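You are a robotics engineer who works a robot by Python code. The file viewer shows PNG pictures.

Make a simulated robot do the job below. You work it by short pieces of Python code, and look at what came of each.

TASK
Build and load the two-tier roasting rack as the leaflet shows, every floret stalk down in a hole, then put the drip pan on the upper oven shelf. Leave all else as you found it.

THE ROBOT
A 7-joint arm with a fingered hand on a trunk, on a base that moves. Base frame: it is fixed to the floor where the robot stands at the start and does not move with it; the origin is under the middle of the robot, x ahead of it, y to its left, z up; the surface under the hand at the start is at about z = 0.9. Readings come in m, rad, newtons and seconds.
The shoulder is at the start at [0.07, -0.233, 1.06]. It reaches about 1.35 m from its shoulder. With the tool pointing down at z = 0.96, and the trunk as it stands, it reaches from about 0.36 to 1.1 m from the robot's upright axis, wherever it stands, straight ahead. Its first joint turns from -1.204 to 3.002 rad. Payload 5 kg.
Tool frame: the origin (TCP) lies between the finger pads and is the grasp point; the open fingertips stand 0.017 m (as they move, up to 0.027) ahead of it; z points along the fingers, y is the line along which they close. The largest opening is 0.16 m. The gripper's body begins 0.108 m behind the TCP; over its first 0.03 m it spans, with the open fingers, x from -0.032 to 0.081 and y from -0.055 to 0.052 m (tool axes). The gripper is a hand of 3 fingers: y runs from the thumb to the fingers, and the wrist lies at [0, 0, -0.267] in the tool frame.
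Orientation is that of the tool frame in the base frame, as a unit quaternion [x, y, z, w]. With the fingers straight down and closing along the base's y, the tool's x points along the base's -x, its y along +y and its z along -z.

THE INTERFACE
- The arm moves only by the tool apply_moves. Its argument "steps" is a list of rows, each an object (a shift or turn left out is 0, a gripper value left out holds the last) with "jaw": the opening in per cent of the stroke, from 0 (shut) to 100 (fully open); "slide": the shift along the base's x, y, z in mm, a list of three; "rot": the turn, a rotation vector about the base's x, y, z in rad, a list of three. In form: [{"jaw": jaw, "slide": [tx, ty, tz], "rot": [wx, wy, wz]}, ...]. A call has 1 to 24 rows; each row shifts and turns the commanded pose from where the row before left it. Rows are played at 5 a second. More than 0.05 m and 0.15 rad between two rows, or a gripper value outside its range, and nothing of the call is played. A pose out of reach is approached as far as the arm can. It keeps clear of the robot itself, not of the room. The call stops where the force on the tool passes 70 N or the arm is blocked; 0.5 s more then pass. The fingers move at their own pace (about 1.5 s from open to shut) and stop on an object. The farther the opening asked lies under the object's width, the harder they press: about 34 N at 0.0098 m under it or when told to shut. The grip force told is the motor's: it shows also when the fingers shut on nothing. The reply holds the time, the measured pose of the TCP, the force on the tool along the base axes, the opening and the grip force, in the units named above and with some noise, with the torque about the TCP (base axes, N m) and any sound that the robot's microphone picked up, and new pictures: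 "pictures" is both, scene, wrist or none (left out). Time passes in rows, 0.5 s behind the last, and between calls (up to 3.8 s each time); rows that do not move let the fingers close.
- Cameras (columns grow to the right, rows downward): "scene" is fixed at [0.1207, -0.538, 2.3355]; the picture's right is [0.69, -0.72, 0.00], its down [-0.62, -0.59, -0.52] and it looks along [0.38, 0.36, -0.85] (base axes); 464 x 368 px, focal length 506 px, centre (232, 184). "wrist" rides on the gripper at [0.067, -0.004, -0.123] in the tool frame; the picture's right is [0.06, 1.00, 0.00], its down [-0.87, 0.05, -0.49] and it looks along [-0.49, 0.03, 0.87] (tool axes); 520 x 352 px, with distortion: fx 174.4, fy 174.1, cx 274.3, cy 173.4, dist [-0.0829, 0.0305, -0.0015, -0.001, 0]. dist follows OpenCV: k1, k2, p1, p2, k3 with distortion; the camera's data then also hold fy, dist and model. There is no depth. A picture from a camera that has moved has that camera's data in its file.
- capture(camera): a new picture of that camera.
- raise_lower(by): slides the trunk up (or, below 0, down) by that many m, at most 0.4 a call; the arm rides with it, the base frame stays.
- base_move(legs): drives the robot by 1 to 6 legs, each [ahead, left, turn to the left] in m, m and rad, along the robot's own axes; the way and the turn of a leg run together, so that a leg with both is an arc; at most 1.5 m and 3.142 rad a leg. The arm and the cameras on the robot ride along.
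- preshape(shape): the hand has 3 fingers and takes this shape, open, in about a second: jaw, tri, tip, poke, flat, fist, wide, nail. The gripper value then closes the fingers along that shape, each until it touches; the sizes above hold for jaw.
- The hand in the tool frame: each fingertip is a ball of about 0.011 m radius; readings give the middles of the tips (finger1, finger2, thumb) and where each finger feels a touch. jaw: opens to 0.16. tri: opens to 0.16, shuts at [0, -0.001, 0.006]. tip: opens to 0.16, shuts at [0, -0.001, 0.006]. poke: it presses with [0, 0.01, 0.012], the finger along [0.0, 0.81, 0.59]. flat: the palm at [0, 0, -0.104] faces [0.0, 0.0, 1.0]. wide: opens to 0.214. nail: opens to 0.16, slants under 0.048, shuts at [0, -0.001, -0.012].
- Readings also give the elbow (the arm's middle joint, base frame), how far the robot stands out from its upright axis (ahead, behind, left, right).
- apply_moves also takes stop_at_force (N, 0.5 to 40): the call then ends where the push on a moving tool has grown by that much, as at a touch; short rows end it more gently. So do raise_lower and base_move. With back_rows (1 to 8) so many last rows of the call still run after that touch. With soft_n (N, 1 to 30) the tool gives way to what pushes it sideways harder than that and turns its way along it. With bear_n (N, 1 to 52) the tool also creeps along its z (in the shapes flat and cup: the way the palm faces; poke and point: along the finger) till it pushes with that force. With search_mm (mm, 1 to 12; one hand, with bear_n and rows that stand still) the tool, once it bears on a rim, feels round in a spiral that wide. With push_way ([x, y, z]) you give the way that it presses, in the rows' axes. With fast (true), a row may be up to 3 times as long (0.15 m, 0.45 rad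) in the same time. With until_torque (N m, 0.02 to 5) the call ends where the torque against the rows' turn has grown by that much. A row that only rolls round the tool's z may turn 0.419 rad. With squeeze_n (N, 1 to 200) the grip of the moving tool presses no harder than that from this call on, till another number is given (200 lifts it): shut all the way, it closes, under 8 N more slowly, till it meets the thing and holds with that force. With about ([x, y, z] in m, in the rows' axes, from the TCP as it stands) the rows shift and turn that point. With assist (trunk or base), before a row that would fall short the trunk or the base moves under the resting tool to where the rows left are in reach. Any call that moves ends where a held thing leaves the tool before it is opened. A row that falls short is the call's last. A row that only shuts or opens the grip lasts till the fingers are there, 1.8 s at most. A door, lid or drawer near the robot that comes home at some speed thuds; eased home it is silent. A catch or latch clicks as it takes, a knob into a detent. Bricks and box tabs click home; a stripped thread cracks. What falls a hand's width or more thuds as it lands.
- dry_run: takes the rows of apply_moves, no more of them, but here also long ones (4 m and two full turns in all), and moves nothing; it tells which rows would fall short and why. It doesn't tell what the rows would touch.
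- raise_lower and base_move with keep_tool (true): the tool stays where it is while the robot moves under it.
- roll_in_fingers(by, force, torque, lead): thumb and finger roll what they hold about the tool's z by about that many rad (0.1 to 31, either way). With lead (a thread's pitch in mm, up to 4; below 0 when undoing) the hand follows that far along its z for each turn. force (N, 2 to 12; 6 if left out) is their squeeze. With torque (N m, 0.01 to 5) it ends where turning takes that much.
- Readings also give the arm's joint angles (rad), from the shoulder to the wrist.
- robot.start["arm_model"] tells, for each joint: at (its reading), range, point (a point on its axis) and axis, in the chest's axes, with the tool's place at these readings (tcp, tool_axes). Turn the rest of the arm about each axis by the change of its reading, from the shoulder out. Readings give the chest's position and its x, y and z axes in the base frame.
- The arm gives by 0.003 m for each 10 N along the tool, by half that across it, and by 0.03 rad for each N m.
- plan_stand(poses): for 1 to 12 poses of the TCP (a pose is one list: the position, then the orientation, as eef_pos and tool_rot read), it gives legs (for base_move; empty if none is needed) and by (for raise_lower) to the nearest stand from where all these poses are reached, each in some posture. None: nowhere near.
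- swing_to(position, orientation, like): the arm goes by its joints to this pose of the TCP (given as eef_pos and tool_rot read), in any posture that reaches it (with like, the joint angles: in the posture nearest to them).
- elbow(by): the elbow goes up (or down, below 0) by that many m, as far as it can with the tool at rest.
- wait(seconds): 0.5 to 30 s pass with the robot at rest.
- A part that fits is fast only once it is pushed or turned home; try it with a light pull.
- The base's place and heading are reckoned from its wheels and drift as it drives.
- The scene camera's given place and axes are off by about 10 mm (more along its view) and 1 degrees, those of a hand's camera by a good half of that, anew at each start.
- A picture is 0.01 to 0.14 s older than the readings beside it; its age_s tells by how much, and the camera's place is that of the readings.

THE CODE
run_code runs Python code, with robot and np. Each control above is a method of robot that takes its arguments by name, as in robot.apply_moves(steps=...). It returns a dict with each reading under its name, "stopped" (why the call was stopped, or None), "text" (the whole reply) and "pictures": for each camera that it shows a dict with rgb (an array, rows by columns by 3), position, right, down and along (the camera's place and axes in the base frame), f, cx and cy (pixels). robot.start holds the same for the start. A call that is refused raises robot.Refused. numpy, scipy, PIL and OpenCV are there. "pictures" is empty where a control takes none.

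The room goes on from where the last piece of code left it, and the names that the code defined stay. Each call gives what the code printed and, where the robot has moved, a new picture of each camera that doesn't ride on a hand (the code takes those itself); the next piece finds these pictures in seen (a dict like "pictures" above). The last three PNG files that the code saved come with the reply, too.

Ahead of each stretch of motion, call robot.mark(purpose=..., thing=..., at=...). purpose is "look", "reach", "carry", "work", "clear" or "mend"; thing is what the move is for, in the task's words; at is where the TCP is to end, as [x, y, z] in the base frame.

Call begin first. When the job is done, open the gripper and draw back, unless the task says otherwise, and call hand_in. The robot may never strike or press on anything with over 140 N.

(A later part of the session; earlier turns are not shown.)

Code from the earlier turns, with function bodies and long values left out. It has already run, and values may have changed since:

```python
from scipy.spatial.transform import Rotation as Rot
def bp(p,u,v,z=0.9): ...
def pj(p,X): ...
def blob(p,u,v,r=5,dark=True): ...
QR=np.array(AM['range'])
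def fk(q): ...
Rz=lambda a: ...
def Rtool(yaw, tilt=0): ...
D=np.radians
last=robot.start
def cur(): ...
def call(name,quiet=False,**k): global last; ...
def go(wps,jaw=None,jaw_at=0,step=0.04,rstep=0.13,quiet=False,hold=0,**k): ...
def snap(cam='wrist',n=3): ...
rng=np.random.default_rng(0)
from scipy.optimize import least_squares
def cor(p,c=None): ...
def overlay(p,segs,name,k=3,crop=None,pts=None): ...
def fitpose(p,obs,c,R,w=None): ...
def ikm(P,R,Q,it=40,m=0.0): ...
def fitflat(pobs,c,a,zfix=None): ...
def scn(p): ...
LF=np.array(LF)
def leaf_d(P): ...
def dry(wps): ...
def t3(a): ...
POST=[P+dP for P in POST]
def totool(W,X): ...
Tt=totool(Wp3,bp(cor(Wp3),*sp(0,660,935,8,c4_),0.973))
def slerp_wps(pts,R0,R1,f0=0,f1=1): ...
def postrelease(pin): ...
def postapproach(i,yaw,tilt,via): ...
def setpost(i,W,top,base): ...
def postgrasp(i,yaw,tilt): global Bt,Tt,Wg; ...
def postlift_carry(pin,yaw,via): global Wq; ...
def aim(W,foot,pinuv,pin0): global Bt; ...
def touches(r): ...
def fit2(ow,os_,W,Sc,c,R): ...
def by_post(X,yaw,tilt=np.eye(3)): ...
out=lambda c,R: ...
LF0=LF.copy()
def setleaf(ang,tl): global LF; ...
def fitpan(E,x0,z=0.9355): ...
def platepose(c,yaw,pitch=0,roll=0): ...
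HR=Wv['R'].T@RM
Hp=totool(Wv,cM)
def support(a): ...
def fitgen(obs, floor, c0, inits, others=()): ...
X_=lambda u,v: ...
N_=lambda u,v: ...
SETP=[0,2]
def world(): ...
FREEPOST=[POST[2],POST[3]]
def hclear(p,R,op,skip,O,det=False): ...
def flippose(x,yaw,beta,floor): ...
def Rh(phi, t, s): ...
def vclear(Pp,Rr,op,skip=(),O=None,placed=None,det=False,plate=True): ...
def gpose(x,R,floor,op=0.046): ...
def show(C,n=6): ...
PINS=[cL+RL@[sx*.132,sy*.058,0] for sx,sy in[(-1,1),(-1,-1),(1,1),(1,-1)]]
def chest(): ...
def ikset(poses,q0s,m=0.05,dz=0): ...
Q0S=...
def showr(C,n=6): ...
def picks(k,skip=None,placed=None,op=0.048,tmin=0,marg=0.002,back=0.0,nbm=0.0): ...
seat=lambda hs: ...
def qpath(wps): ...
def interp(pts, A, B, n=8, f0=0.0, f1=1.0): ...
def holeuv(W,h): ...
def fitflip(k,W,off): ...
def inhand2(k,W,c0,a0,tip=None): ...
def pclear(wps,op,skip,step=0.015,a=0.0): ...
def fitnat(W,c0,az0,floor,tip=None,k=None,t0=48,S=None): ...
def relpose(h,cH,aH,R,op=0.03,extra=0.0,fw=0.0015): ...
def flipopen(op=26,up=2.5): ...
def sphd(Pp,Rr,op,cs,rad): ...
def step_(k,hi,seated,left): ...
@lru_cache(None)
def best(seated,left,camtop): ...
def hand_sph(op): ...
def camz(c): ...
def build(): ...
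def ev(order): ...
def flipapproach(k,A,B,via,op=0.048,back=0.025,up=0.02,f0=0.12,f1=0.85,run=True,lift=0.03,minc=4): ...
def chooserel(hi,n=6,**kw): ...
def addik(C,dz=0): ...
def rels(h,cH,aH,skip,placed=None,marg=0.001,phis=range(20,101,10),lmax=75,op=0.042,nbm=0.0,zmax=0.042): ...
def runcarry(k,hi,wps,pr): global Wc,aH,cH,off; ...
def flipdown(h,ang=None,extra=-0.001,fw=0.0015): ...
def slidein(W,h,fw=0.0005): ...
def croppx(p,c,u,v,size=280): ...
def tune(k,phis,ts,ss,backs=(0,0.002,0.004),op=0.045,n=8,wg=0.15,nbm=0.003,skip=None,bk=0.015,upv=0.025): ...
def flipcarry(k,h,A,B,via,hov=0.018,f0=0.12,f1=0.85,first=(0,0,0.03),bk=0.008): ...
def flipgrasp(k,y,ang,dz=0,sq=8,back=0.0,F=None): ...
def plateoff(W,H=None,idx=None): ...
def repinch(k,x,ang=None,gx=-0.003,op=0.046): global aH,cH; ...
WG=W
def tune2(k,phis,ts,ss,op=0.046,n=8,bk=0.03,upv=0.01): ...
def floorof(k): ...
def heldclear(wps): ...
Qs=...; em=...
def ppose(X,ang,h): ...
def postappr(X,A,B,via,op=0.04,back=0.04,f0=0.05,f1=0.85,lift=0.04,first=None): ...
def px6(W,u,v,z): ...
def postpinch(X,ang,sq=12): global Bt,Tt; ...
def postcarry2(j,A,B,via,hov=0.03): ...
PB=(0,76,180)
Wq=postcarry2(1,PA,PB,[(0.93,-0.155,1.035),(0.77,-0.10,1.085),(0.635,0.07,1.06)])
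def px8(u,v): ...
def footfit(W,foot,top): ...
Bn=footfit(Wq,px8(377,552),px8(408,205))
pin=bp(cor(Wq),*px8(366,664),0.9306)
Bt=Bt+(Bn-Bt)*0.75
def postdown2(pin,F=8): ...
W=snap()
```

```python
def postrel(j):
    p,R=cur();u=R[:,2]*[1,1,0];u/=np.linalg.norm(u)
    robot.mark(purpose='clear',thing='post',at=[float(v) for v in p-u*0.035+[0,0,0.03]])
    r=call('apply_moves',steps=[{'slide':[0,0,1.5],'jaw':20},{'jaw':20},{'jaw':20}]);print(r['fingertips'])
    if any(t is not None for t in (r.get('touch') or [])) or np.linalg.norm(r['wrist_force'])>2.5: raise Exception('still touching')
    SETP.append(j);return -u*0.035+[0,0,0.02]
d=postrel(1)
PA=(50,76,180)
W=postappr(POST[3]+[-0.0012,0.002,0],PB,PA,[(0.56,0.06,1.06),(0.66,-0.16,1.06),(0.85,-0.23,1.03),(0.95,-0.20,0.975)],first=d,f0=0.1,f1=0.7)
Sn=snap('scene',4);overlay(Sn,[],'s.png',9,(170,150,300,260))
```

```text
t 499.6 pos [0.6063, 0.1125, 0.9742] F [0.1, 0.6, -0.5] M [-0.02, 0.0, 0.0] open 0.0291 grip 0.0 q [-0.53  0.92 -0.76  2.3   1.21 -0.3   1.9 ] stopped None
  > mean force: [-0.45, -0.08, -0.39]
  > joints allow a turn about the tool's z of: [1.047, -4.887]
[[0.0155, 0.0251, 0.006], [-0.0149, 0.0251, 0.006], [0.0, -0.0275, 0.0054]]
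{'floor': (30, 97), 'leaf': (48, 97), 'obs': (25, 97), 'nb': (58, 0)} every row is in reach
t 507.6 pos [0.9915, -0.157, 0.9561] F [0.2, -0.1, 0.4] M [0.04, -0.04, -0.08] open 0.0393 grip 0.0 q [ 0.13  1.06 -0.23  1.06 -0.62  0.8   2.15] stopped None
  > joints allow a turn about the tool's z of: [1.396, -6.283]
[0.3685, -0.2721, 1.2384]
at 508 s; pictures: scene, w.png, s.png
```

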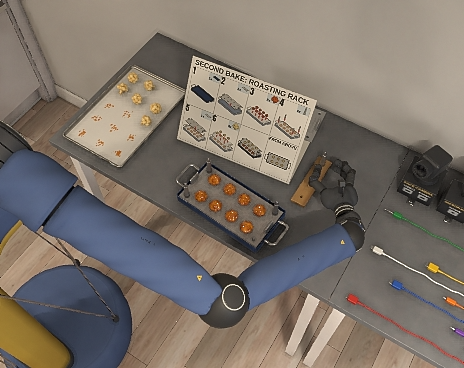

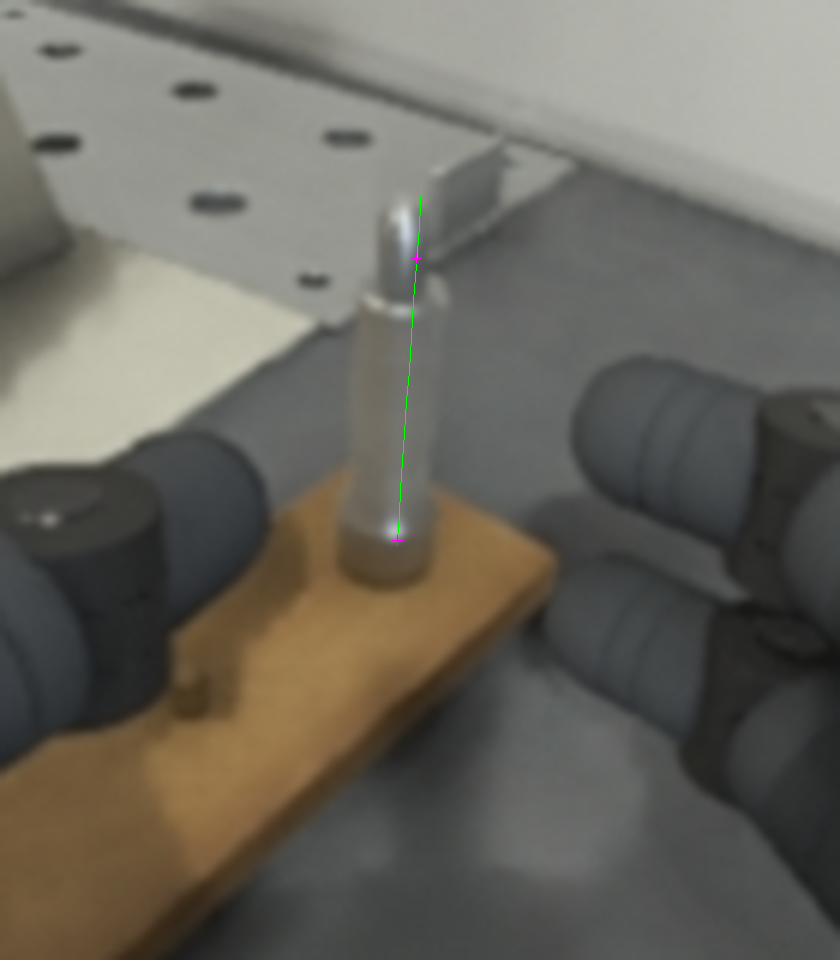

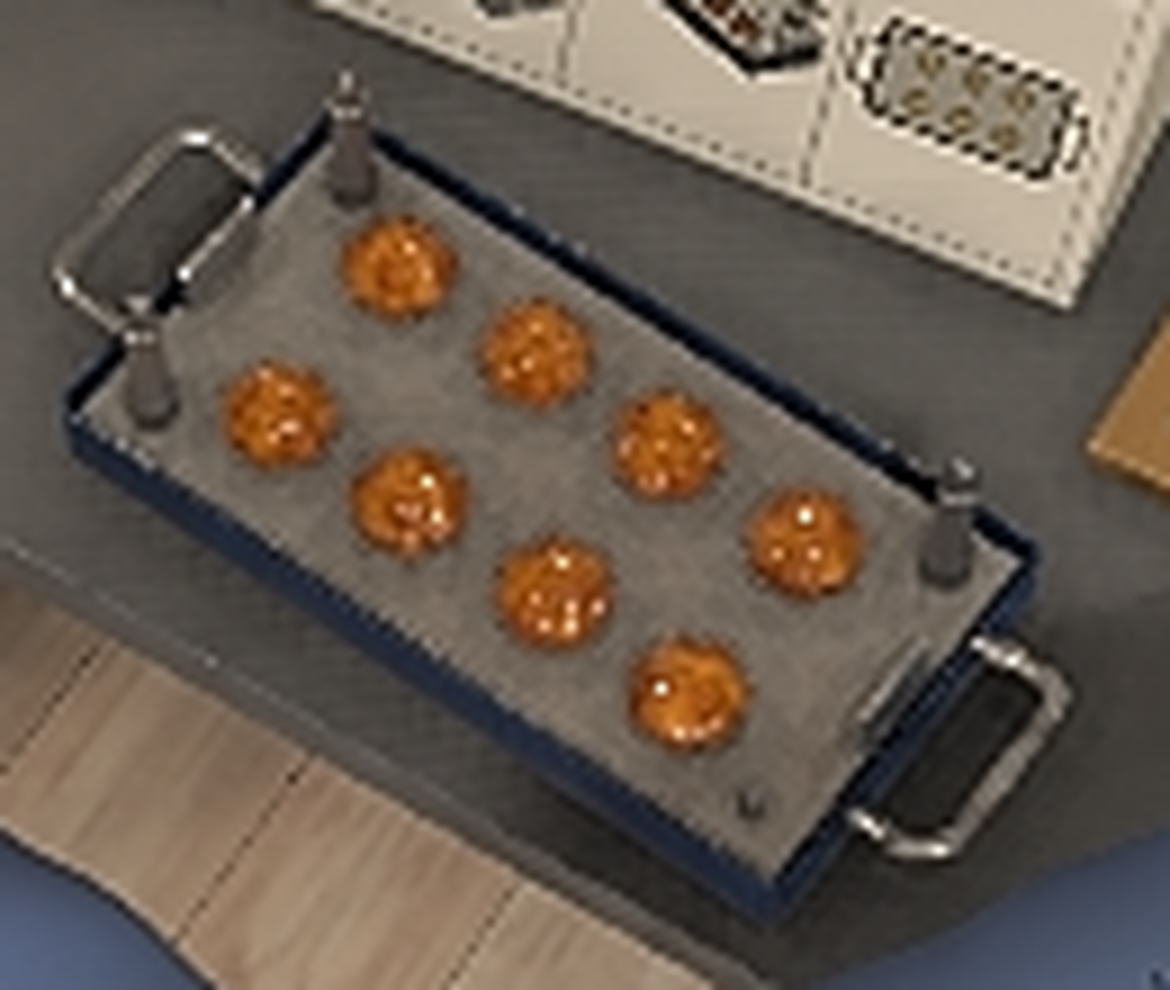

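```python
b=px6(W,386,548,0.915);t_=px6(W,402,295,0.972);print(b,t_);X=b*0.8+t_*0.2
def postpinch(X,ang,sq=12):
    global Bt,Tt
    p,R=ppose(X,ang,0.953);r=go([(p,R)],step=0.014,quiet=True);e=p-cur()[0];print('err',e,r['wrist_force'])
    rows=[{'slide':[float(v) for v in e*1000],'jaw':0}] if np.linalg.norm(e)>0.001 else []
    r=call('apply_moves',steps=rows+[{'jaw':0}]*6,squeeze_n=sq);print(r['fingertips'])
    W=snap();Bt=totool(W,np.r_[X[:2],0.915]);Tt=totool(W,np.r_[X[:2],0.972])
    overlay(W,[[np.r_[X[:2],0.915],np.r_[X[:2],0.987]]],'g.png',6,(205,80,345,240),pts=[np.r_[X[:2],z] for z in(0.915,0.972)]);return W
Wg=postpinch(X,PA)
assert last['grip_force']>9 and 0.006<last['opening']<0.014 and all(t is not None for t in last['touch'])
FREEPOST.pop(0);PINS=[p+np.array([-0.0008,0,0]) for p in PINS]
PB=(35,76,180)
Wq=postcarry2(3,PA,PB,[(0.96,-0.17,1.02),(0.80,-0.225,1.035),(0.67,-0.185,1.03)])
```

```text
[ 1.0158 -0.1214  0.915 ] [ 1.0132 -0.1247  0.972 ]
err [ 0.0018 -0.0012 -0.    ] [0.9, -0.4, -0.1]
t 511.3 pos [1.0122, -0.1263, 0.9534] F [-0.1, -0.2, -0.7] M [0.02, -0.02, -0.03] open 0.0085 grip 11.9 q [ 0.19  1.04 -0.28  1.07 -0.6   0.76  2.17] stopped None
  > mean force: [0.19, -0.07, -0.21]
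  > touch: [[0.0149, 0.0071, 0.0053], [-0.0147, 0.0073, 0.0083], [0.0002, -0.0065, 0.0065]]
  > joints allow a turn about the tool's z of: [1.396, -6.283]
[[0.0152, 0.0149, 0.0058], [-0.0148, 0.0152, 0.0057], [0.0, -0.0163, 0.0051]]
{'floor': (41, 0), 'leaf': (40, 0), 'obs': (25, 0), 'nb': (41, 96)} foot 25 every row is in reach
[0.5, -0.5, -0.2] [[0.0144, 0.0075, 0.0047], [-0.0151, 0.0071, 0.0078], [0.0001, -0.0067, 0.006]]
t 516.5 pos [0.641, -0.1534, 0.998] F [-0.7, -0.1, -0.2] M [0.0, -0.01, 0.0] open 0.0088 grip 11.8 q [-0.76  0.52  0.83  1.85 -0.84  0.43  2.1 ] stopped None
  > touch: [[0.0148, 0.0072, 0.0059], [-0.0149, 0.0067, 0.0084], [-0.0004, -0.0075, 0.0057]]
  > joints allow a turn about the tool's z of: [1.047, -5.411]
at 517 s; pictures: scene, g.png, w.png
```

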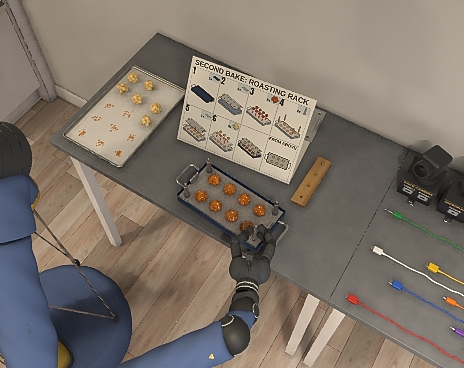

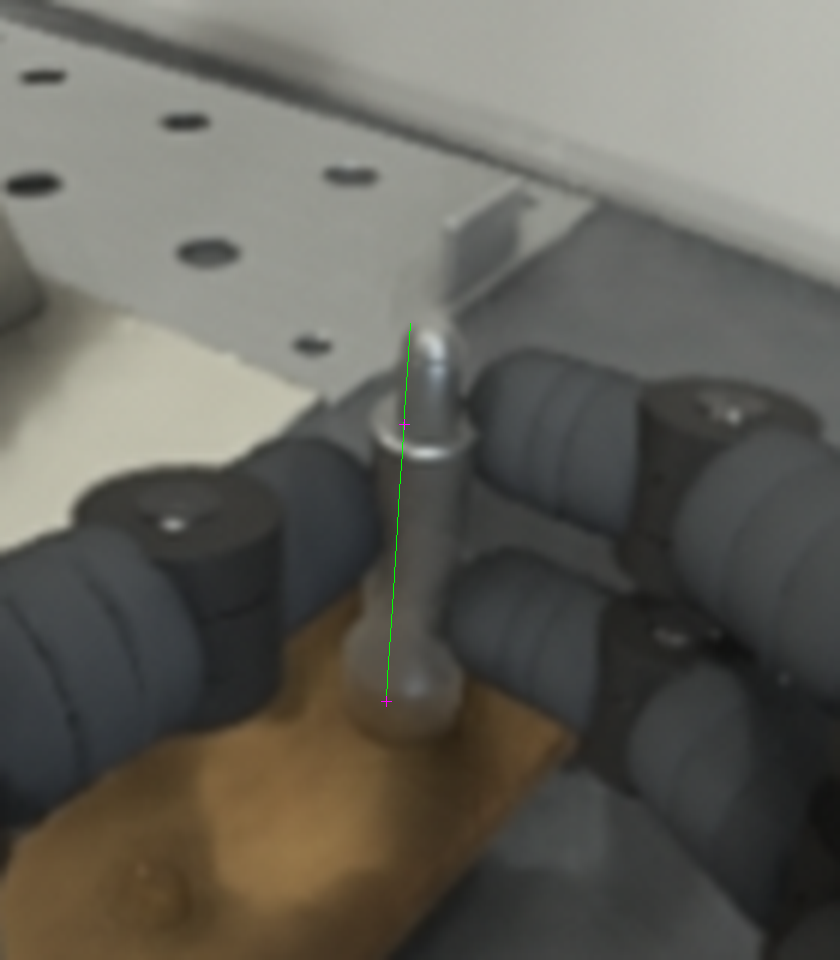

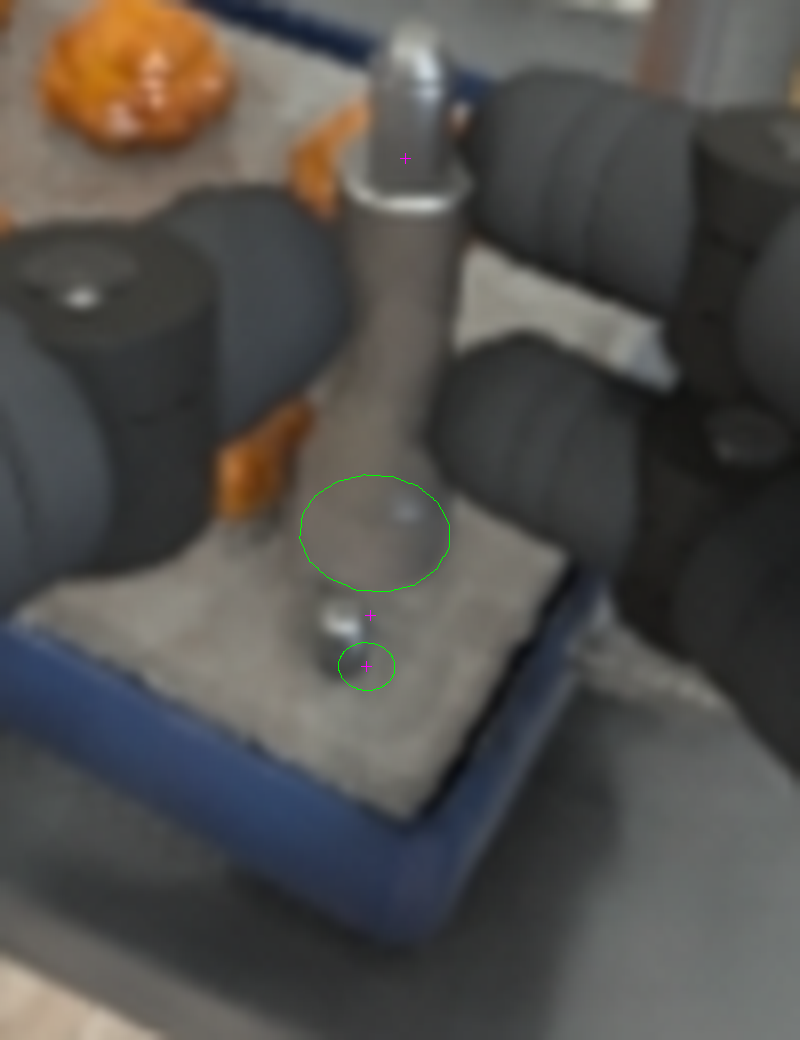

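```python
pin=bp(cor(Wq),*px8(339,661),0.9306);print(pin-PINS[3]);Bw=Wq['tcp']+Wq['R']@Bt;Bt=totool(Wq,bp(cor(Wq),*px8(374,533),Bw[2]))
W=postdown2(pin,9)
```

```text
[-0.0017  0.0035  0.    ]
lateral [-0.0013  0.0009]
t 519.5 pos [0.6379, -0.1501, 0.9709] F [-0.6, 0.2, -0.4] M [-0.03, 0.05, 0.0] open 0.0088 grip 11.1 q [-0.75  0.51  0.8   1.81 -0.84  0.44  2.05] stopped stopped in row 9: the force on the tool changed by as much as was asked; the commanded pose now lies on the row's line, as far along as the tool got
  > touch: [[0.0147, 0.0067, 0.0054], [-0.0154, 0.0074, 0.0089], [0.0001, -0.0061, 0.006]]
  > joints allow a turn about the tool's z of: [1.047, -5.411]
  > heard: snap
  > stopped in row 9: the force on the tool changed by as much as was asked; the commanded pose now lies on the row's line, as far along as the tool got
foot over plate [-0.0014  0.0002  0.0019]
at 520 s; pictures: scene, w.png
```

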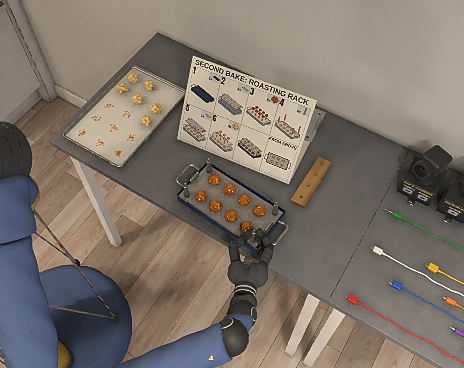

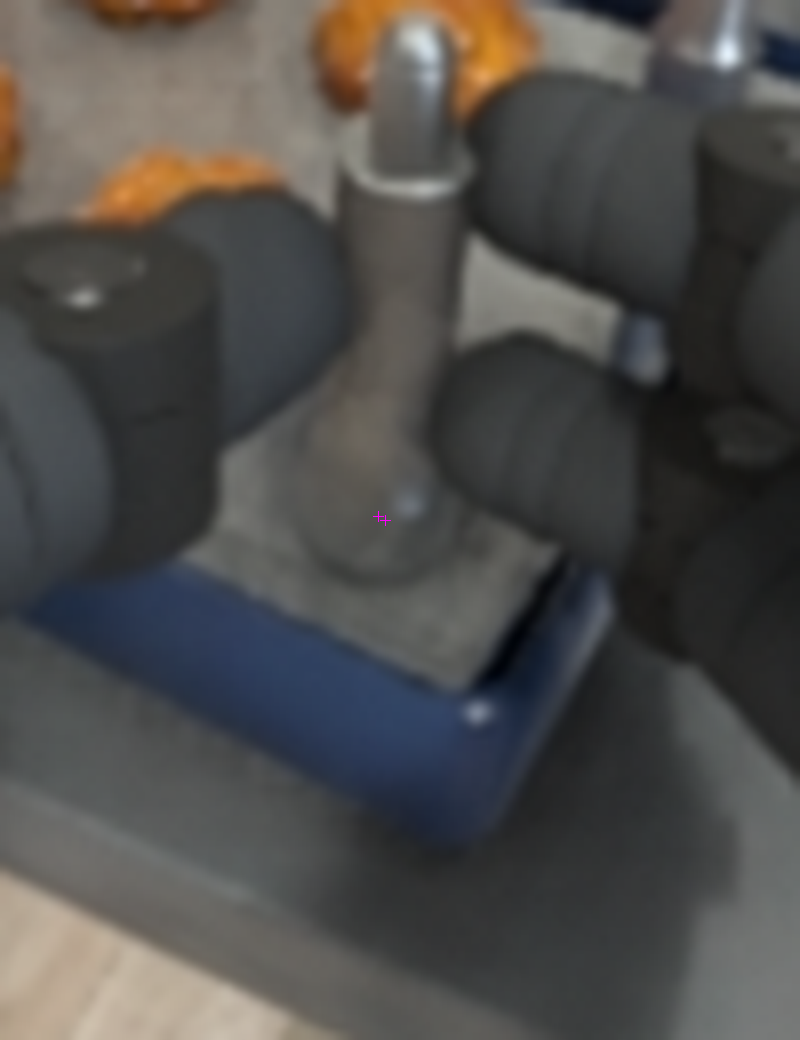

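```python
dback=postrel(3)
print(LF0,LF,np.round(np.linalg.norm(LF-LF0,axis=1),3),sep='\n')
print(Hp,HR)
```

```text
t 520.6 pos [0.6392, -0.1497, 0.9725] F [-0.4, 0.1, 1.1] M [-0.01, 0.02, 0.02] open 0.0305 grip 0.0 q [-0.75  0.51  0.8   1.82 -0.84  0.44  2.05] stopped None
  > mean force: [-0.37, -0.25, -0.96]
  > joints allow a turn about the tool's z of: [1.047, -5.411]
[[0.014, 0.025, 0.0054], [-0.016, 0.0259, 0.007], [0.0001, -0.0272, 0.0055]]
[[ 0.8367 -0.1075  0.9   ]
 [ 0.7513  0.3076  0.9   ]
 [ 0.8939  0.328   1.17  ]
 [ 0.9789 -0.0802  1.17  ]]
[[ 0.8822 -0.0897  0.9   ]
 [ 0.7546  0.3144  0.9   ]
 [ 0.8943  0.3494  1.17  ]
 [ 1.0208 -0.048   1.17  ]]
[0.049 0.008 0.021 0.053]
[-0.0023 -0.127   0.0807] [[-0.0046 -1.     -0.0012]
 [-0.8936  0.0047 -0.4489]
 [ 0.4489 -0.001  -0.8936]]
at 521 s; pictures: scene
```

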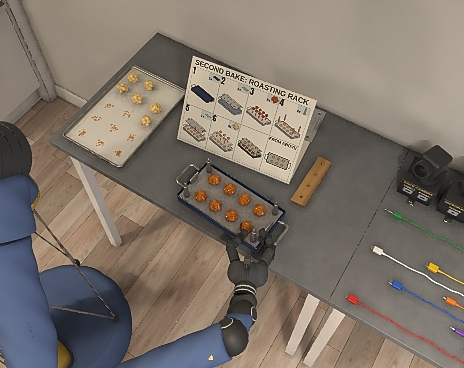

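```python
def leafframe(L):
    e1=L[1]-L[0];e1/=np.linalg.norm(e1);e2=L[3]-L[0];e2=e2-e1*(e2@e1);e2/=np.linalg.norm(e2);n=np.cross(e2,e1);n*=np.sign(n[2]);return e1,e2,n
def leafpose(L,al,h=0.085,ins=0.018,gap=0.0,op=0.04):
    e1,e2,n=leafframe(L);z=np.cos(D(al))*e1-np.sin(D(al))*e2;y=-n;R=np.c_[np.cross(y,z),y,z]
    c=L[0]+h*e2+ins*e1-n*(0.002+0.011+gap)   # midpoint of the two fingertip centres
    return c-R@np.array([0,op/2+0.011,0.006]),R
for al in (25,35,45):
    p,R=leafpose(LF,al,gap=0.012);p2,R2=leafpose(LF0,al);ok,Q=ikset([(p,R),(p2,R2),(p-0.05*leafframe(LF)[0],R)],Q0S)
    print(al,p,p2,ok,np.round(Q,2),{q:round(v[0]*1000) for q,v in vclear(p[None],R[None],0.04).items()},round(vclear(p2[None],R2[None],0.04)['obs'][0]*1000))
    z=R[:,2];f=np.degrees(np.arctan2(z[1],z[0]));t=np.degrees(np.arccos(-z[2]));M=Rtool(D(f),D(t)).T@R;print('  ang',f,t,np.degrees(np.arctan2(M[1,0],M[0,0]))%360)
```

```text
25 [ 0.9128 -0.0669  0.98  ] [ 0.8592 -0.0901  0.9857] [ True  True False] [[ 1.31  0.79 -2.47  0.54 -0.34  1.91  2.35]
 [ 1.42  0.92 -2.51  0.78 -0.66  1.77  2.07]
 [ 0.    0.    0.    0.    0.    0.    0.  ]] {'floor': 40, 'leaf': 11, 'obs': 30, 'nb': 131} 25
  ang 119.94664059953386 68.13035574639399 210.59721705850922
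35 [ 0.9131 -0.0662  0.9808] [ 0.8595 -0.0895  0.9865] [ True  True  True] [[ 1.26  0.87 -2.34  0.59  0.65  1.85 -2.95]
 [ 1.38  1.   -2.52  0.83  0.83  1.67 -2.8 ]
 [ 1.28  0.79 -2.5   0.42  0.05  1.92  2.69]] {'floor': 41, 'leaf': 11, 'obs': 40, 'nb': 131} 34
  ang 125.82646460200117 59.632074795312064 213.19468298925656
45 [ 0.9133 -0.0655  0.9815] [ 0.8597 -0.0887  0.9872] [ True  True  True] [[ 1.33  0.83 -2.52  0.6   0.96  1.81 -2.7 ]
 [ 1.33  0.93 -2.52  0.71  1.35  1.75 -2.3 ]
 [ 1.26  0.81 -2.43  0.42  0.72  1.92 -2.95]] {'floor': 43, 'leaf': 3, 'obs': 49, 'nb': 131} 43
  ang 132.80910053705716 51.44653718380981 217.15917210604806
at 521 s; pictures: none, as the robot has not moved
```

```python
def hookpose(L,R,h=0.07,ins=0.016,gap=0.0,op=0.05):
    e1,e2,n=leafframe(L);c=L[0]+h*e2+ins*e1-n*(0.013+gap);return c-R@np.array([0.015,op/2+0.011,0.006])
C=[]
for f in range(70,125,10):
    for t in (30,40,50,60):
        for s in (170,180,190,200,210):
            R=Rh(f,t,s);C.append(dict(a=(f,t,s),R=R,p=hookpose(LF,R)))
C=addik(C);S_=hand_sph(0.05);res=[]
for c in C:
    P=c['p']+S_[:,:3]@c['R'].T;d=leaf_d(P)-S_[:,3];o=vclear(c['p'][None],c['R'][None],0.05)
    res.append((min(d[1:].min(),0.004)*1000-10*max(0,0.9-c['q'][3])-10*max(0,abs(c['q'][5])-1.4)-10*max(0,abs(c['q'][6])-2.5),c['a'],np.round(d[[0,1,2,9,18]]*1000),round(o['floor'][0]*1000),round(o['obs'][0]*1000),np.round(c['q'],2)))
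for r_ in sorted(res,key=lambda t:-t[0])[:10]:print(r_)
```

```text
(np.float64(3.4449451938714515), (120, 40, 200), array([ 1.,  3.,  5.,  7., 44.]), 26, 32, array([ 1.5 ,  0.95, -2.24,  0.92, -1.21,  1.05,  1.52]))
(np.float64(3.249545323898082), (120, 40, 190), array([ 1.,  3.,  5., 12., 39.]), 25, 33, array([ 1.5 ,  0.94, -2.28,  0.89, -1.19,  1.08,  1.34]))
(np.float64(2.8515381998060993), (120, 30, 200), array([ 1.,  3.,  4.,  7., 43.]), 30, 34, array([ 1.57,  1.05, -2.18,  1.14, -1.12,  0.76,  1.7 ]))
(np.float64(2.796496901632581), (110, 50, 200), array([ 1.,  3.,  5.,  4., 45.]), 23, 27, array([ 1.41,  0.98, -2.19,  0.86, -1.15,  1.25,  1.63]))
(np.float64(2.7427479374683115), (120, 30, 190), array([ 1.,  3.,  4., 11., 39.]), 30, 33, array([ 1.57,  1.04, -2.2 ,  1.11, -1.11,  0.78,  1.52]))
(np.float64(2.733643069088878), (120, 40, 180), array([ 1.,  3.,  5., 16., 33.]), 25, 31, array([ 1.5 ,  0.92, -2.31,  0.87, -1.17,  1.12,  1.17]))
(np.float64(2.6666196525155508), (110, 40, 200), array([ 1.,  3.,  4.,  3., 44.]), 26, 31, array([ 1.49,  1.08, -2.13,  1.08, -1.05,  0.95,  1.82]))
(np.float64(2.6048197043153953), (110, 40, 190), array([ 1.,  3.,  4.,  8., 41.]), 25, 32, array([ 1.49,  1.07, -2.16,  1.05, -1.04,  0.97,  1.65]))
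(np.float64(2.5729536589329145), (120, 30, 210), array([ 1.,  3.,  4.,  3., 46.]), 31, 35, array([ 1.57,  1.06, -2.16,  1.16, -1.13,  0.74,  1.88]))
(np.float64(2.5398709460495486), (110, 50, 190), array([ 1.,  3.,  5.,  9., 40.]), 22, 28, array([ 1.42,  0.97, -2.22,  0.85, -1.11,  1.27,  1.47]))
at 521 s; pictures: none, as the robot has not moved
```

```python
HA=(110,40,192);R=Rh(*HA);e1,e2,n=leafframe(LF);ph=hookpose(LF,R,gap=0.012);pre=ph-0.045*e1+[0,0,0.015]
p0,R0=cur();p1=p0+dback
wps=[(p1,R0)]+interp([p1,(0.66,-0.22,1.05),(0.83,-0.21,1.04),pre],PB,HA,12,0.1,0.9)+[(ph,R)]
pc=pclear(wps,0.05,'',a=0.08);t=dry(wps+[(hookpose(LF0,R),R)]);print(pc,t)
assert min(v[0] for v in pc.values())>6 and 'every row' in t
robot.mark(purpose='mend',thing='leaflet',at=[float(v) for v in ph])
r=go(wps,jaw=31,jaw_at=2,step=0.04,rstep=0.14)
W=snap();overlay(W,[np.r_[LF,LF[:1]],np.r_[LF0,LF0[:1]]],'w.png',2)
```

```text
{'floor': (20, 96), 'leaf': (9, 93), 'obs': (17, 9), 'nb': (50, 0)} every row is in reach
t 527.7 pos [0.8936, -0.0804, 0.9503] F [0.2, 0.8, -0.4] M [0.04, 0.02, 0.0] open 0.05 grip 0.2 q [ 1.38  1.08 -1.92  1.03 -1.22  0.86  1.56] stopped None
  > joints allow a turn about the tool's z of: [1.571, -4.887]
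at 528 s; pictures: scene, w.png
```

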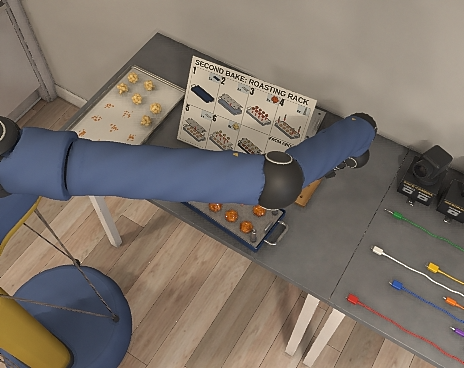

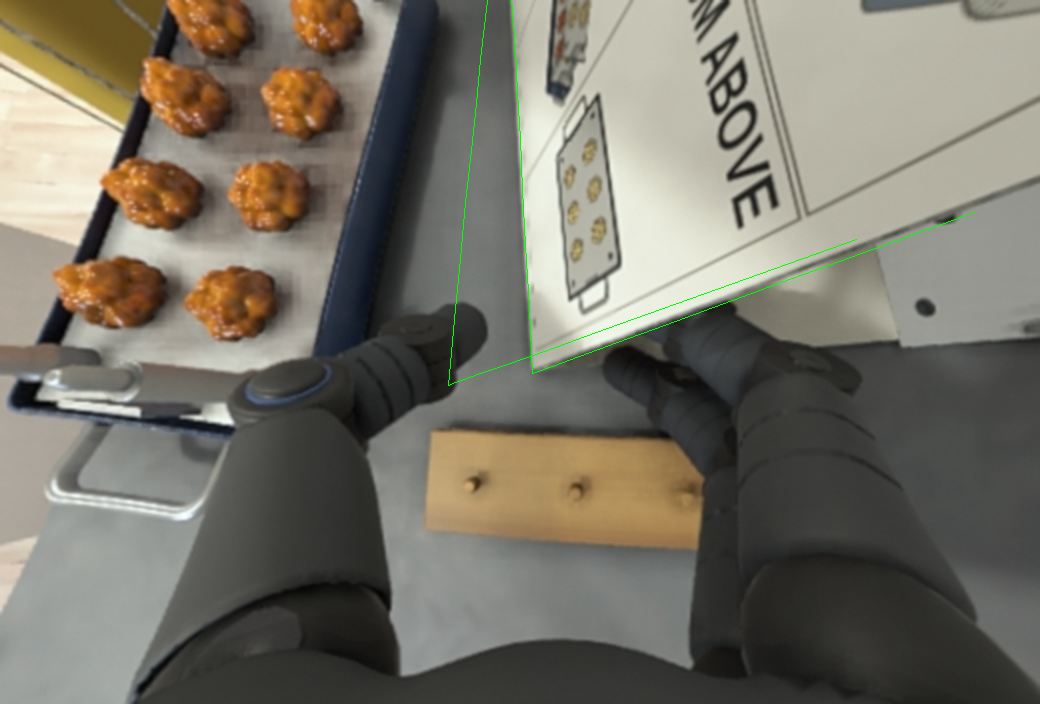

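```python
pe=hookpose(LF0,R,gap=0.002);pm=hookpose(LF,R,gap=0.0)
o=vclear(pe[None],R[None],0.05);print(pe,{q:round(v[0]*1000) for q,v in o.items()});assert o['obs'][0]>0.006
pm[2]=pe[2]=cur()[0][2]+0.004
robot.mark(purpose='mend',thing='leaflet',at=[float(v) for v in pe])
r=go([(pm,R),(pe,R)],step=0.006,stop_at_force=9)
W=snap();overlay(W,[np.r_[LF,LF[:1]],np.r_[LF0,LF0[:1]]],'w.png',2)
Sn=snap('scene',4);SnC=scn(Sn);overlay(SnC,[np.r_[LF0,LF0[:1]]],'s.png',5,(150,30,370,230))
```

```text
[ 0.846  -0.1044  0.9546] {'floor': 25, 'leaf': 9, 'obs': 16, 'nb': 46}
t 531.0 pos [0.8466, -0.1037, 0.9537] F [-0.4, 0.3, -0.4] M [-0.02, 0.0, 0.01] open 0.0495 grip 0.1 q [ 1.37  1.19 -1.9   1.15 -1.19  0.82  1.59] stopped None
  > joints allow a turn about the tool's z of: [1.571, -4.887]
at 531 s; pictures: scene, w.png, s.png
```

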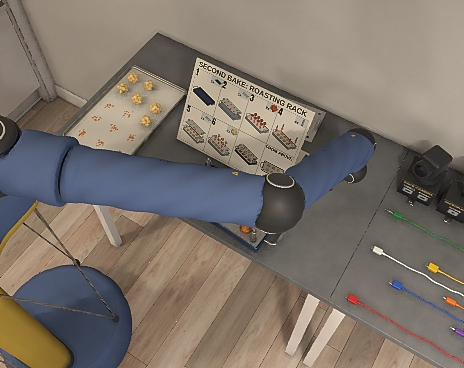

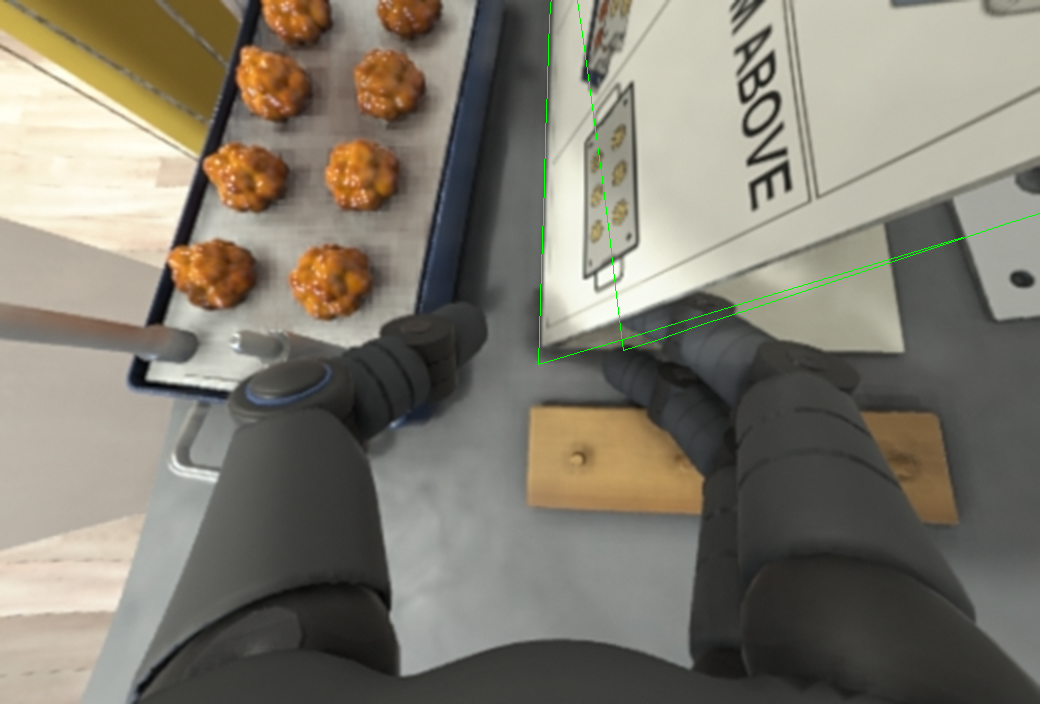

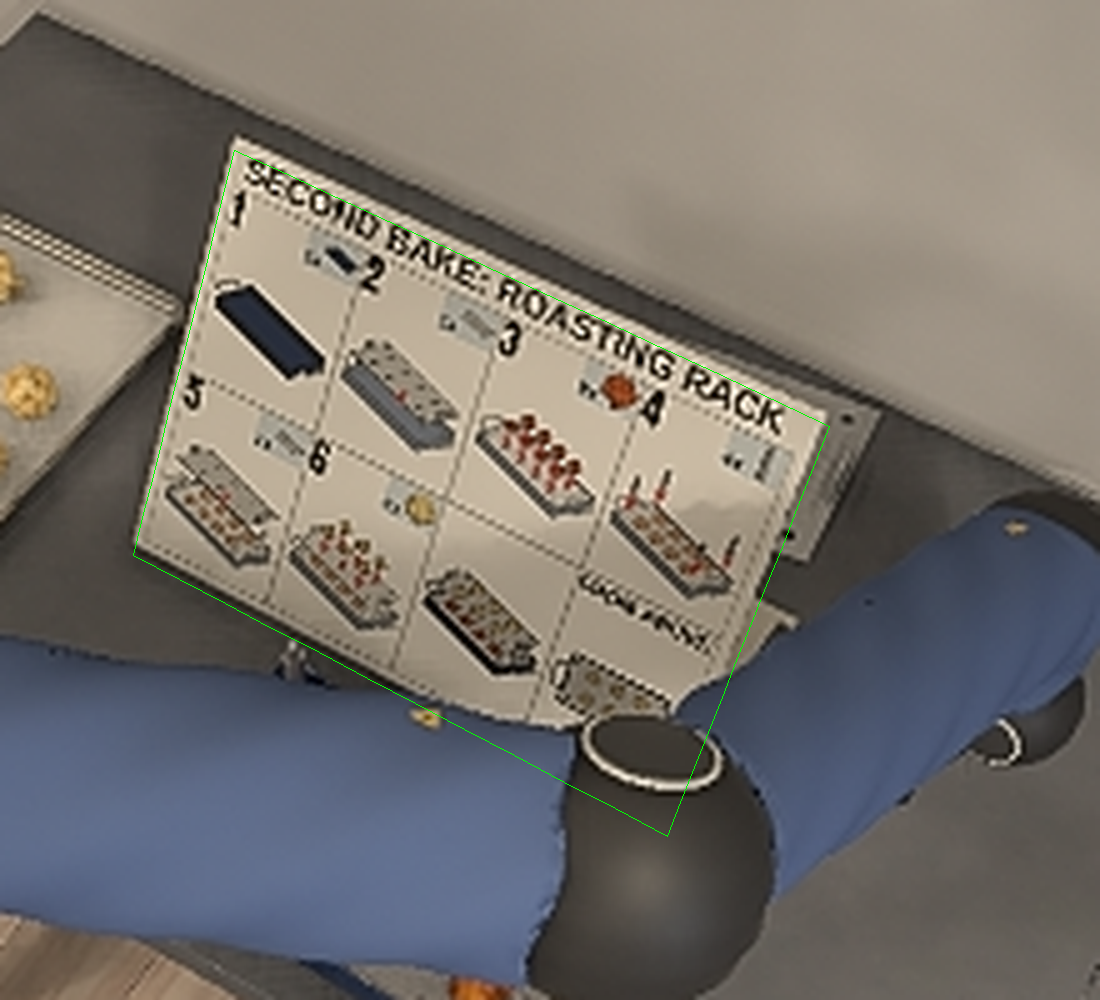

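```python
LF=LF0+np.array([0.002,0.006,0])
for n in ('aU','cU','RU'):print(n,globals().get(n))
obs=[((1011,31),),((1113,48),),((1042,138),),((1147,150),),((1034,221),),((1203,233),)]
PU=np.array([bp(cor(WG),(u+.5)/3-.5,(v+.5)/3-.5,0.903) for (u,v), in obs]);print(PU)
print([bp(SnC,150+(u+.5)/5-.5,30+(v+.5)/5-.5,0.903) for u,v in[(847,418),(788,536),(882,412),(808,561)]])
UH=[(0.075,0.036),(0.075,-0.036),(0,0.036),(0,-0.036),(-0.075,0.036),(-0.075,-0.036)];UC=[(-.132,.058),(-.132,-.058),(.132,.058),(.132,-.058)]
L=np.array([UH[3],UH[2],UH[1],UH[0],UC[3],UC[2]])
f=least_squares(lambda x:((x[:2]+L@Rz(x[2])[:2,:2].T)-PU[:,:2]).ravel(),[1.095,0.135,D(-72)]);print(f.x[:2],np.degrees(f.x[2]),np.round(f.fun*1000,1))
cU=np.r_[f.x[:2]-[0,0.003],0.903];aU=f.x[2];RU=Rz(aU)
tabU=cU+RU@[-0.147,0,0];print('tab',tabU)
RT=Rh(np.degrees(aU)+180,-28,90);print(RT.T@RU)
def armpts(q):
    c,Rb=chest();P,Rr,pts,axs=fk(q);return c+pts@Rb.T
def forearm(q):
    P=armpts(q);F=np.linspace(P[3],P[5],30);return leaf_d(F).min()-0.055
pT=tabU+[0,0,0.0135]-RT@np.array([0,0,0.0057]);c,Rb=chest()
Q,e=ikm(np.tile(Rb.T@(pT-c),(60,1)),np.tile(Rb.T@RT,(60,1,1)),rng.uniform(QR[:,0],QR[:,1],(60,7)),60,0.03)
for q in sorted(Q[e<1e-3].tolist(),key=lambda q:armpts(q)[3][2])[::2]:print(np.round(q,2),np.round(armpts(q)[3],2),round(forearm(q)*1000))
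```

```text
aU 0.23561944901923448
cU [1.096 0.131 0.903]
RU [[-0.9724 -0.2275  0.0525]
 [-0.2334  0.9474 -0.2187]
 [ 0.     -0.225  -0.9744]]
[[ 1.0607  0.1246  0.903 ]
 [ 1.13    0.1461  0.903 ]
 [ 1.0829  0.0516  0.903 ]
 [ 1.1528  0.0738  0.903 ]
 [ 1.0794 -0.0076  0.903 ]
 [ 1.1902  0.0273  0.903 ]]
[array([1.1848, 0.022 , 0.903 ]), array([ 1.0747, -0.0135,  0.903 ]), array([1.2063, 0.0072, 0.903 ]), array([ 1.0677, -0.0371,  0.903 ])]
[1.0953 0.1351] -72.54124393811163 [ 0.3 -0.3 -0.4 -0.2  0.6  1.2 -0.7  0.6  0.2 -0.6  0.  -0.7]
tab [1.0512 0.2724 0.903 ]
[[ 0.     -1.      0.    ]
 [-0.8829 -0.     -0.4695]
 [ 0.4695 -0.     -0.8829]]
[ 0.63  0.2  -0.29  1.24 -0.56 -1.88 -1.  ] [0.57 0.16 1.09] -50
[ 0.63  0.24 -0.4   1.27 -0.25 -1.87 -1.23] [0.57 0.14 1.09] -48
[ 0.64  0.26 -0.48  1.27 -0.02 -1.86 -1.4 ] [0.57 0.13 1.09] -48
[ 0.65  0.28 -0.53  1.27  0.12 -1.86 -1.5 ] [0.57 0.12 1.1 ] -48
[ 0.68  0.3  -0.65  1.25  0.42 -1.87 -1.73] [0.58 0.12 1.11] -49
[ 1.49  0.31 -2.1   1.05 -1.36 -0.18  0.72] [0.76 0.16 1.45] 24
[ 1.57  0.26 -2.31  1.09 -1.25 -0.03  0.8 ] [0.76 0.18 1.48] 31
[ 1.59  0.23 -2.39  1.11 -1.2   0.03  0.83] [0.76 0.19 1.5 ] 33
[ 1.63  0.19 -2.5   1.13 -1.13  0.11  0.88] [0.76 0.21 1.51] 36
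at 531 s; pictures: none, as the robot has not moved
```

```python
TA=(np.degrees(aU)+180,-28,90);p0,R0=cur();e1,e2,n=leafframe(LF)
p1=p0+[0.010,0.003,-0.003];p2=p1-0.045*e1+[0.01,0,0.02]
hov=pT+[0,0.012,0.11]
wps=[(p1,R0),(p2,R0)]+interp([p2,(0.86,-0.17,1.10),(0.88,-0.05,1.235),(0.99,0.17,1.245),(1.04,0.275,1.19),hov],HA,TA,14,0.1,0.75)
pc=pclear(wps,0.05,'',a=0.06);Qs,em=qpath(wps+[(pT,RT)]);print(pc,em,[round(forearm(q)*1000) for q in Qs[::2]]);print(np.round(Qs[::4],2));print(dry(wps+[(pT,RT)]))
```

```text
Traceback (most recent call last):
  File "code193", line 5, in <module>
    pc=pclear(wps,0.05,'',a=0.06);Qs,em=qpath(wps+[(pT,RT)]);print(pc,em,[round(forearm(q)*1000) for q in Qs[::2]]);print(np.round(Qs[::4],2));print(dry(wps+[(pT,RT)]))
                                        ~~~~~^^^^^^^^^^^^^^^
  File "code95", line 7, in qpath
    q,e=ik(Rb.T@(p-c),Rb.T@R,q,it=60,m=0.02,cen=0.05);Qs.append(q);em=max(em,e)
        ~~^^^^^^^^^^^^^^^^^^^^^^^^^^^^^^^^^^^^^^^^^^^
  File "code4", line 17, in ik
    e=np.r_[p-P,0.3*Rot.from_matrix(R@Rr.T).as_rotvec()]
                    ~~~~~~~~~~~~~~~^^^^^^^^
ValueError: Expected `matrix` to have shape (3, 3) or (N, 3, 3), got (3,)
at 531 s; pictures: none, as the robot has not moved
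```

```python
TABA=TA;am=robot.start['arm_model'];c,Rb=chest()
for cand in (np.array(am['tool_axes']).T,np.array(am['tool_axes'])):
    TA=cand;P,Rr,_,_=fk(np.array(last['joint angles']));err=np.linalg.norm(Rot.from_matrix((Rb@Rr).T@cur()[1]).as_rotvec());print(c+Rb@P-cur()[0],err)
    if err<0.03:break
Qs,em=qpath(wps+[(pT,RT)]);print(pc,em,[round(forearm(q)*1000) for q in Qs[::2]]);print(np.round(Qs[::4],2));print(dry(wps+[(pT,RT)]))
```

```text
[-0.0014  0.0015  0.0059] 0.004004152202427442
{'floor': (33, 0), 'leaf': (16, 0), 'obs': (15, 0), 'nb': (76, 0)} 2.561907847206921e-05 [143, 185, 213, 228, 238, 282, 283, 281, 278, 249, 226, 164, 110, 52]
[[ 1.35  1.18 -1.88  1.13 -1.2   0.82  1.57]
 [ 1.64  1.18 -2.12  1.06 -1.37  0.89  1.39]
 [ 1.92  1.28 -2.03  1.46 -1.45  0.48  1.33]
 [ 2.08  1.07 -2.13  1.66 -1.43  0.26  1.23]
 [ 2.08  0.67 -2.26  1.61 -1.4   0.17  1.03]
 [ 1.94  0.32 -2.32  1.36 -1.41  0.15  0.82]
 [ 1.69  0.3  -2.23  1.21 -1.38 -0.02  0.8 ]]
every row is in reach
at 531 s; pictures: scene
```

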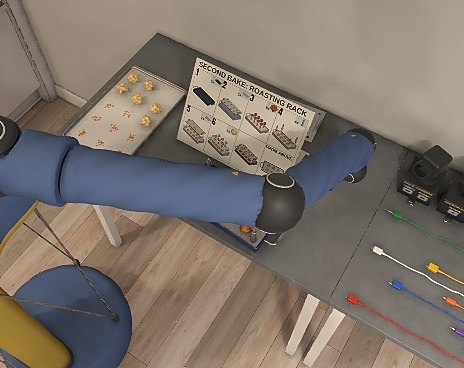

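```python
robot.mark(purpose='clear',thing='leaflet',at=[float(v) for v in p2])
r=go(wps[:2],step=0.02,quiet=True)
robot.mark(purpose='reach',thing='upper plate',at=[float(v) for v in pT])
r=go(wps[2:],jaw=10,jaw_at=3,step=0.048,rstep=0.14);print(r['elbow'],round(forearm(np.array(r['joint angles']))*1000))
WU=snap()
def plateseg(c,R,H=UH):
    L=lambda x,y,z=0:c+R@[x,y,z];circ=lambda x,y,r:[L(x+r*np.cos(t),y+r*np.sin(t)) for t in np.linspace(0,2*np.pi,13)]
    return [[L(sx*.151,sy*.075) for sx,sy in[(1,1),(1,-1),(-1,-1),(-1,1),(1,1)]]]+[circ(x,y,.009) for x,y in H]+[circ(x,y,.005) for x,y in UC]+[[L(sx*.147,-.02),L(sx*.147,-.02,.024),L(sx*.147,.02,.024),L(sx*.147,.02)] for sx in(1,-1)]
overlay(WU,plateseg(cU,RU),'w.png',4,(60,0,440,260))
```

```text
t 538.6 pos [1.0497, 0.2873, 1.0325] F [-0.1, 0.3, -0.2] M [-0.02, 0.03, -0.02] open 0.0156 grip 0.2 q [ 1.75  0.28 -2.35  1.26 -1.29  0.06  0.86] stopped None
  > joints allow a turn about the tool's z of: [2.094, -3.84]
[0.7547, 0.175, 1.5857] 109
at 539 s; pictures: scene, w.png
```

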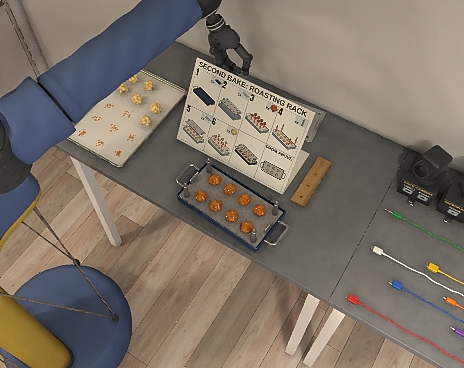

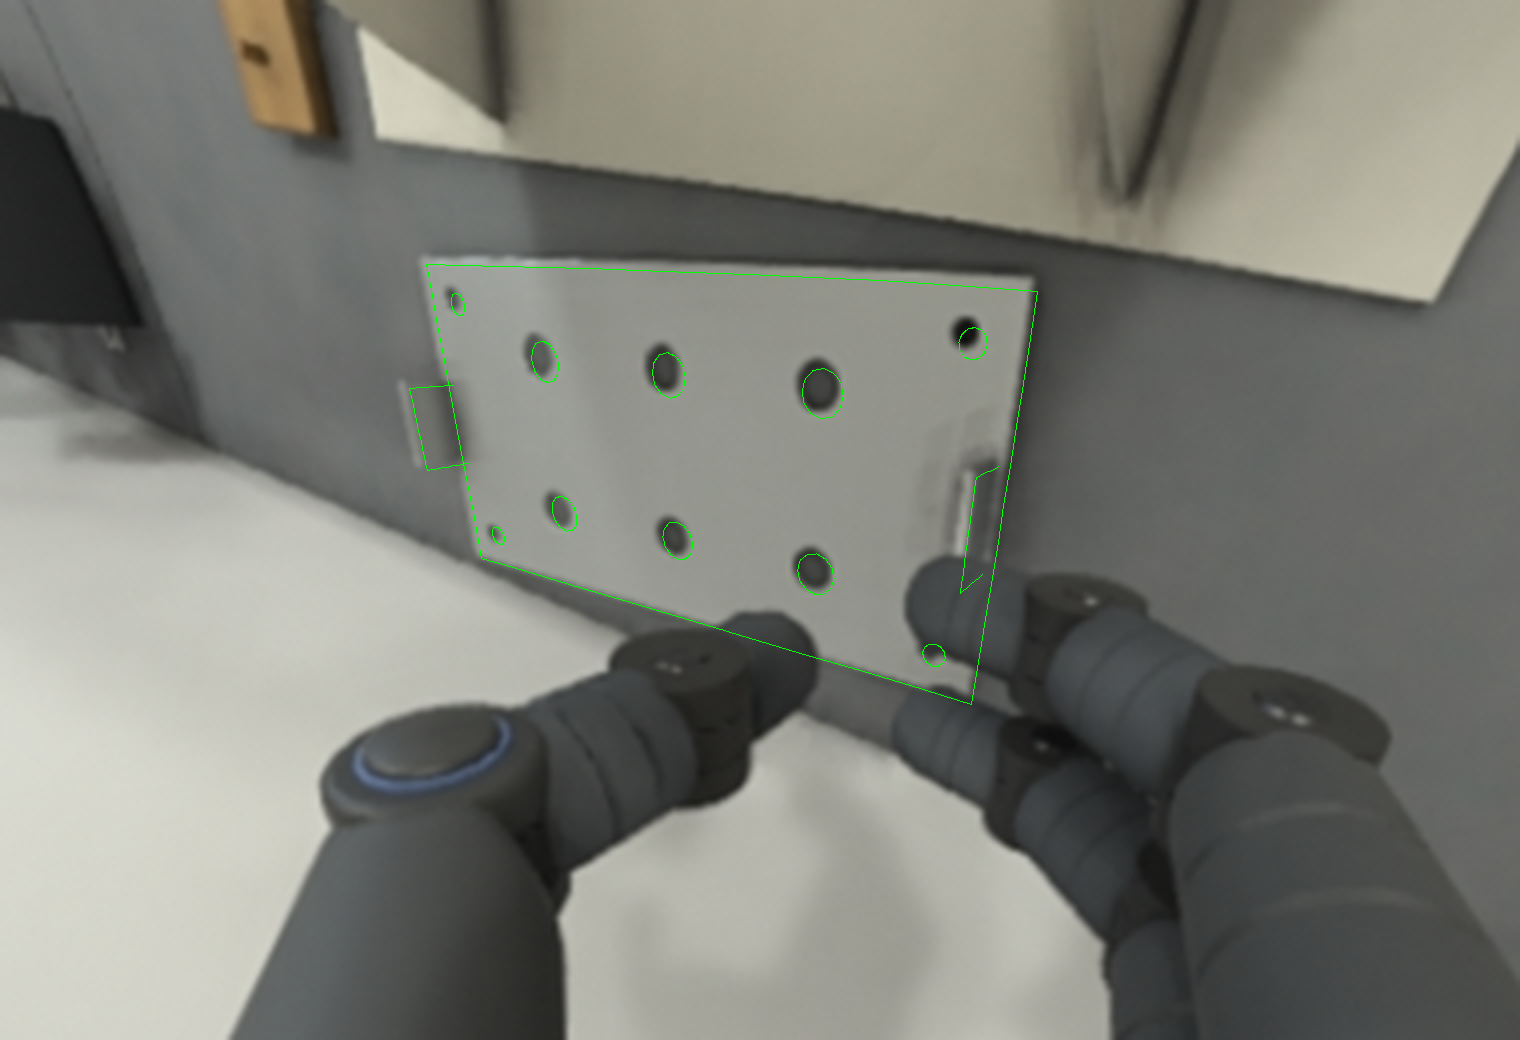

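```python
def plateobs(W,c,R,pts,r=6):
    o=[]
    for X in pts:
        X3=np.r_[X,0];uv=pj(cor(W),c+R@X3)[0]
        if not(10<uv[0]<509 and 10<uv[1]<341):continue
        u=np.array(blob(W,*uv,r=r))
        if np.linalg.norm(u-uv)<5:o.append((X3,u))
    return o
o=plateobs(WU,cU,RU,UH,8)+plateobs(WU,cU,RU,[UC[1],UC[2],UC[3]],5)
c1,a1,res=fitflat([(WU,o)],cU,aU,0.903);print(c1,np.degrees(a1),res);c2,R2,res2=fitpose(WU,o,cU,RU);print(c2,np.degrees(Rot.from_matrix(R2).as_euler('ZYX')),res2)
cU,aU=c1,a1;RU=Rz(aU);tabU=cU+RU@[-0.147,0,0];RT=Rh(np.degrees(aU)+180,-28,90)
pT=np.r_[tabU[:2],0.9200]-RT@np.array([0,0,0.0057])
r=go([(pT+[0,0,0.03],RT)],step=0.03);print(r['elbow'],round(forearm(np.array(r['joint angles']))*1000))
WU2=snap();overlay(WU2,plateseg(cU,RU),'w.png',6,(130,20,370,220))
```

```text
[1.0938 0.1285 0.903 ] -72.37020632072633 [ 0.6 -0.1  0.5  0.2  0.1 -0.2  0.1  0.1 -0.5 -0.4 -0.6 -0.  -0.2  0.2  2.8 -1.8  0.1  0.4  0. ]
[1.0939 0.1286 0.9037] [-72.2163  -1.0996   1.962 ] [-0.6  0.4  0.1  0.4 -0.5  0.   0.3  0.1 -0.6 -0.4  0.  -0.2  0.7  0.   0.9 -1.1 -0.5  0.6]
t 539.8 pos [1.0482, 0.2713, 0.9543] F [-0.8, 0.5, -0.2] M [0.0, -0.01, 0.01] open 0.0156 grip 0.1 q [ 1.65  0.27 -2.36  1.19 -1.24  0.01  0.85] stopped None
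  > joints allow a turn about the tool's z of: [2.269, -3.84]
[0.7603, 0.1768, 1.5304] 53
at 540 s; pictures: scene, w.png
```

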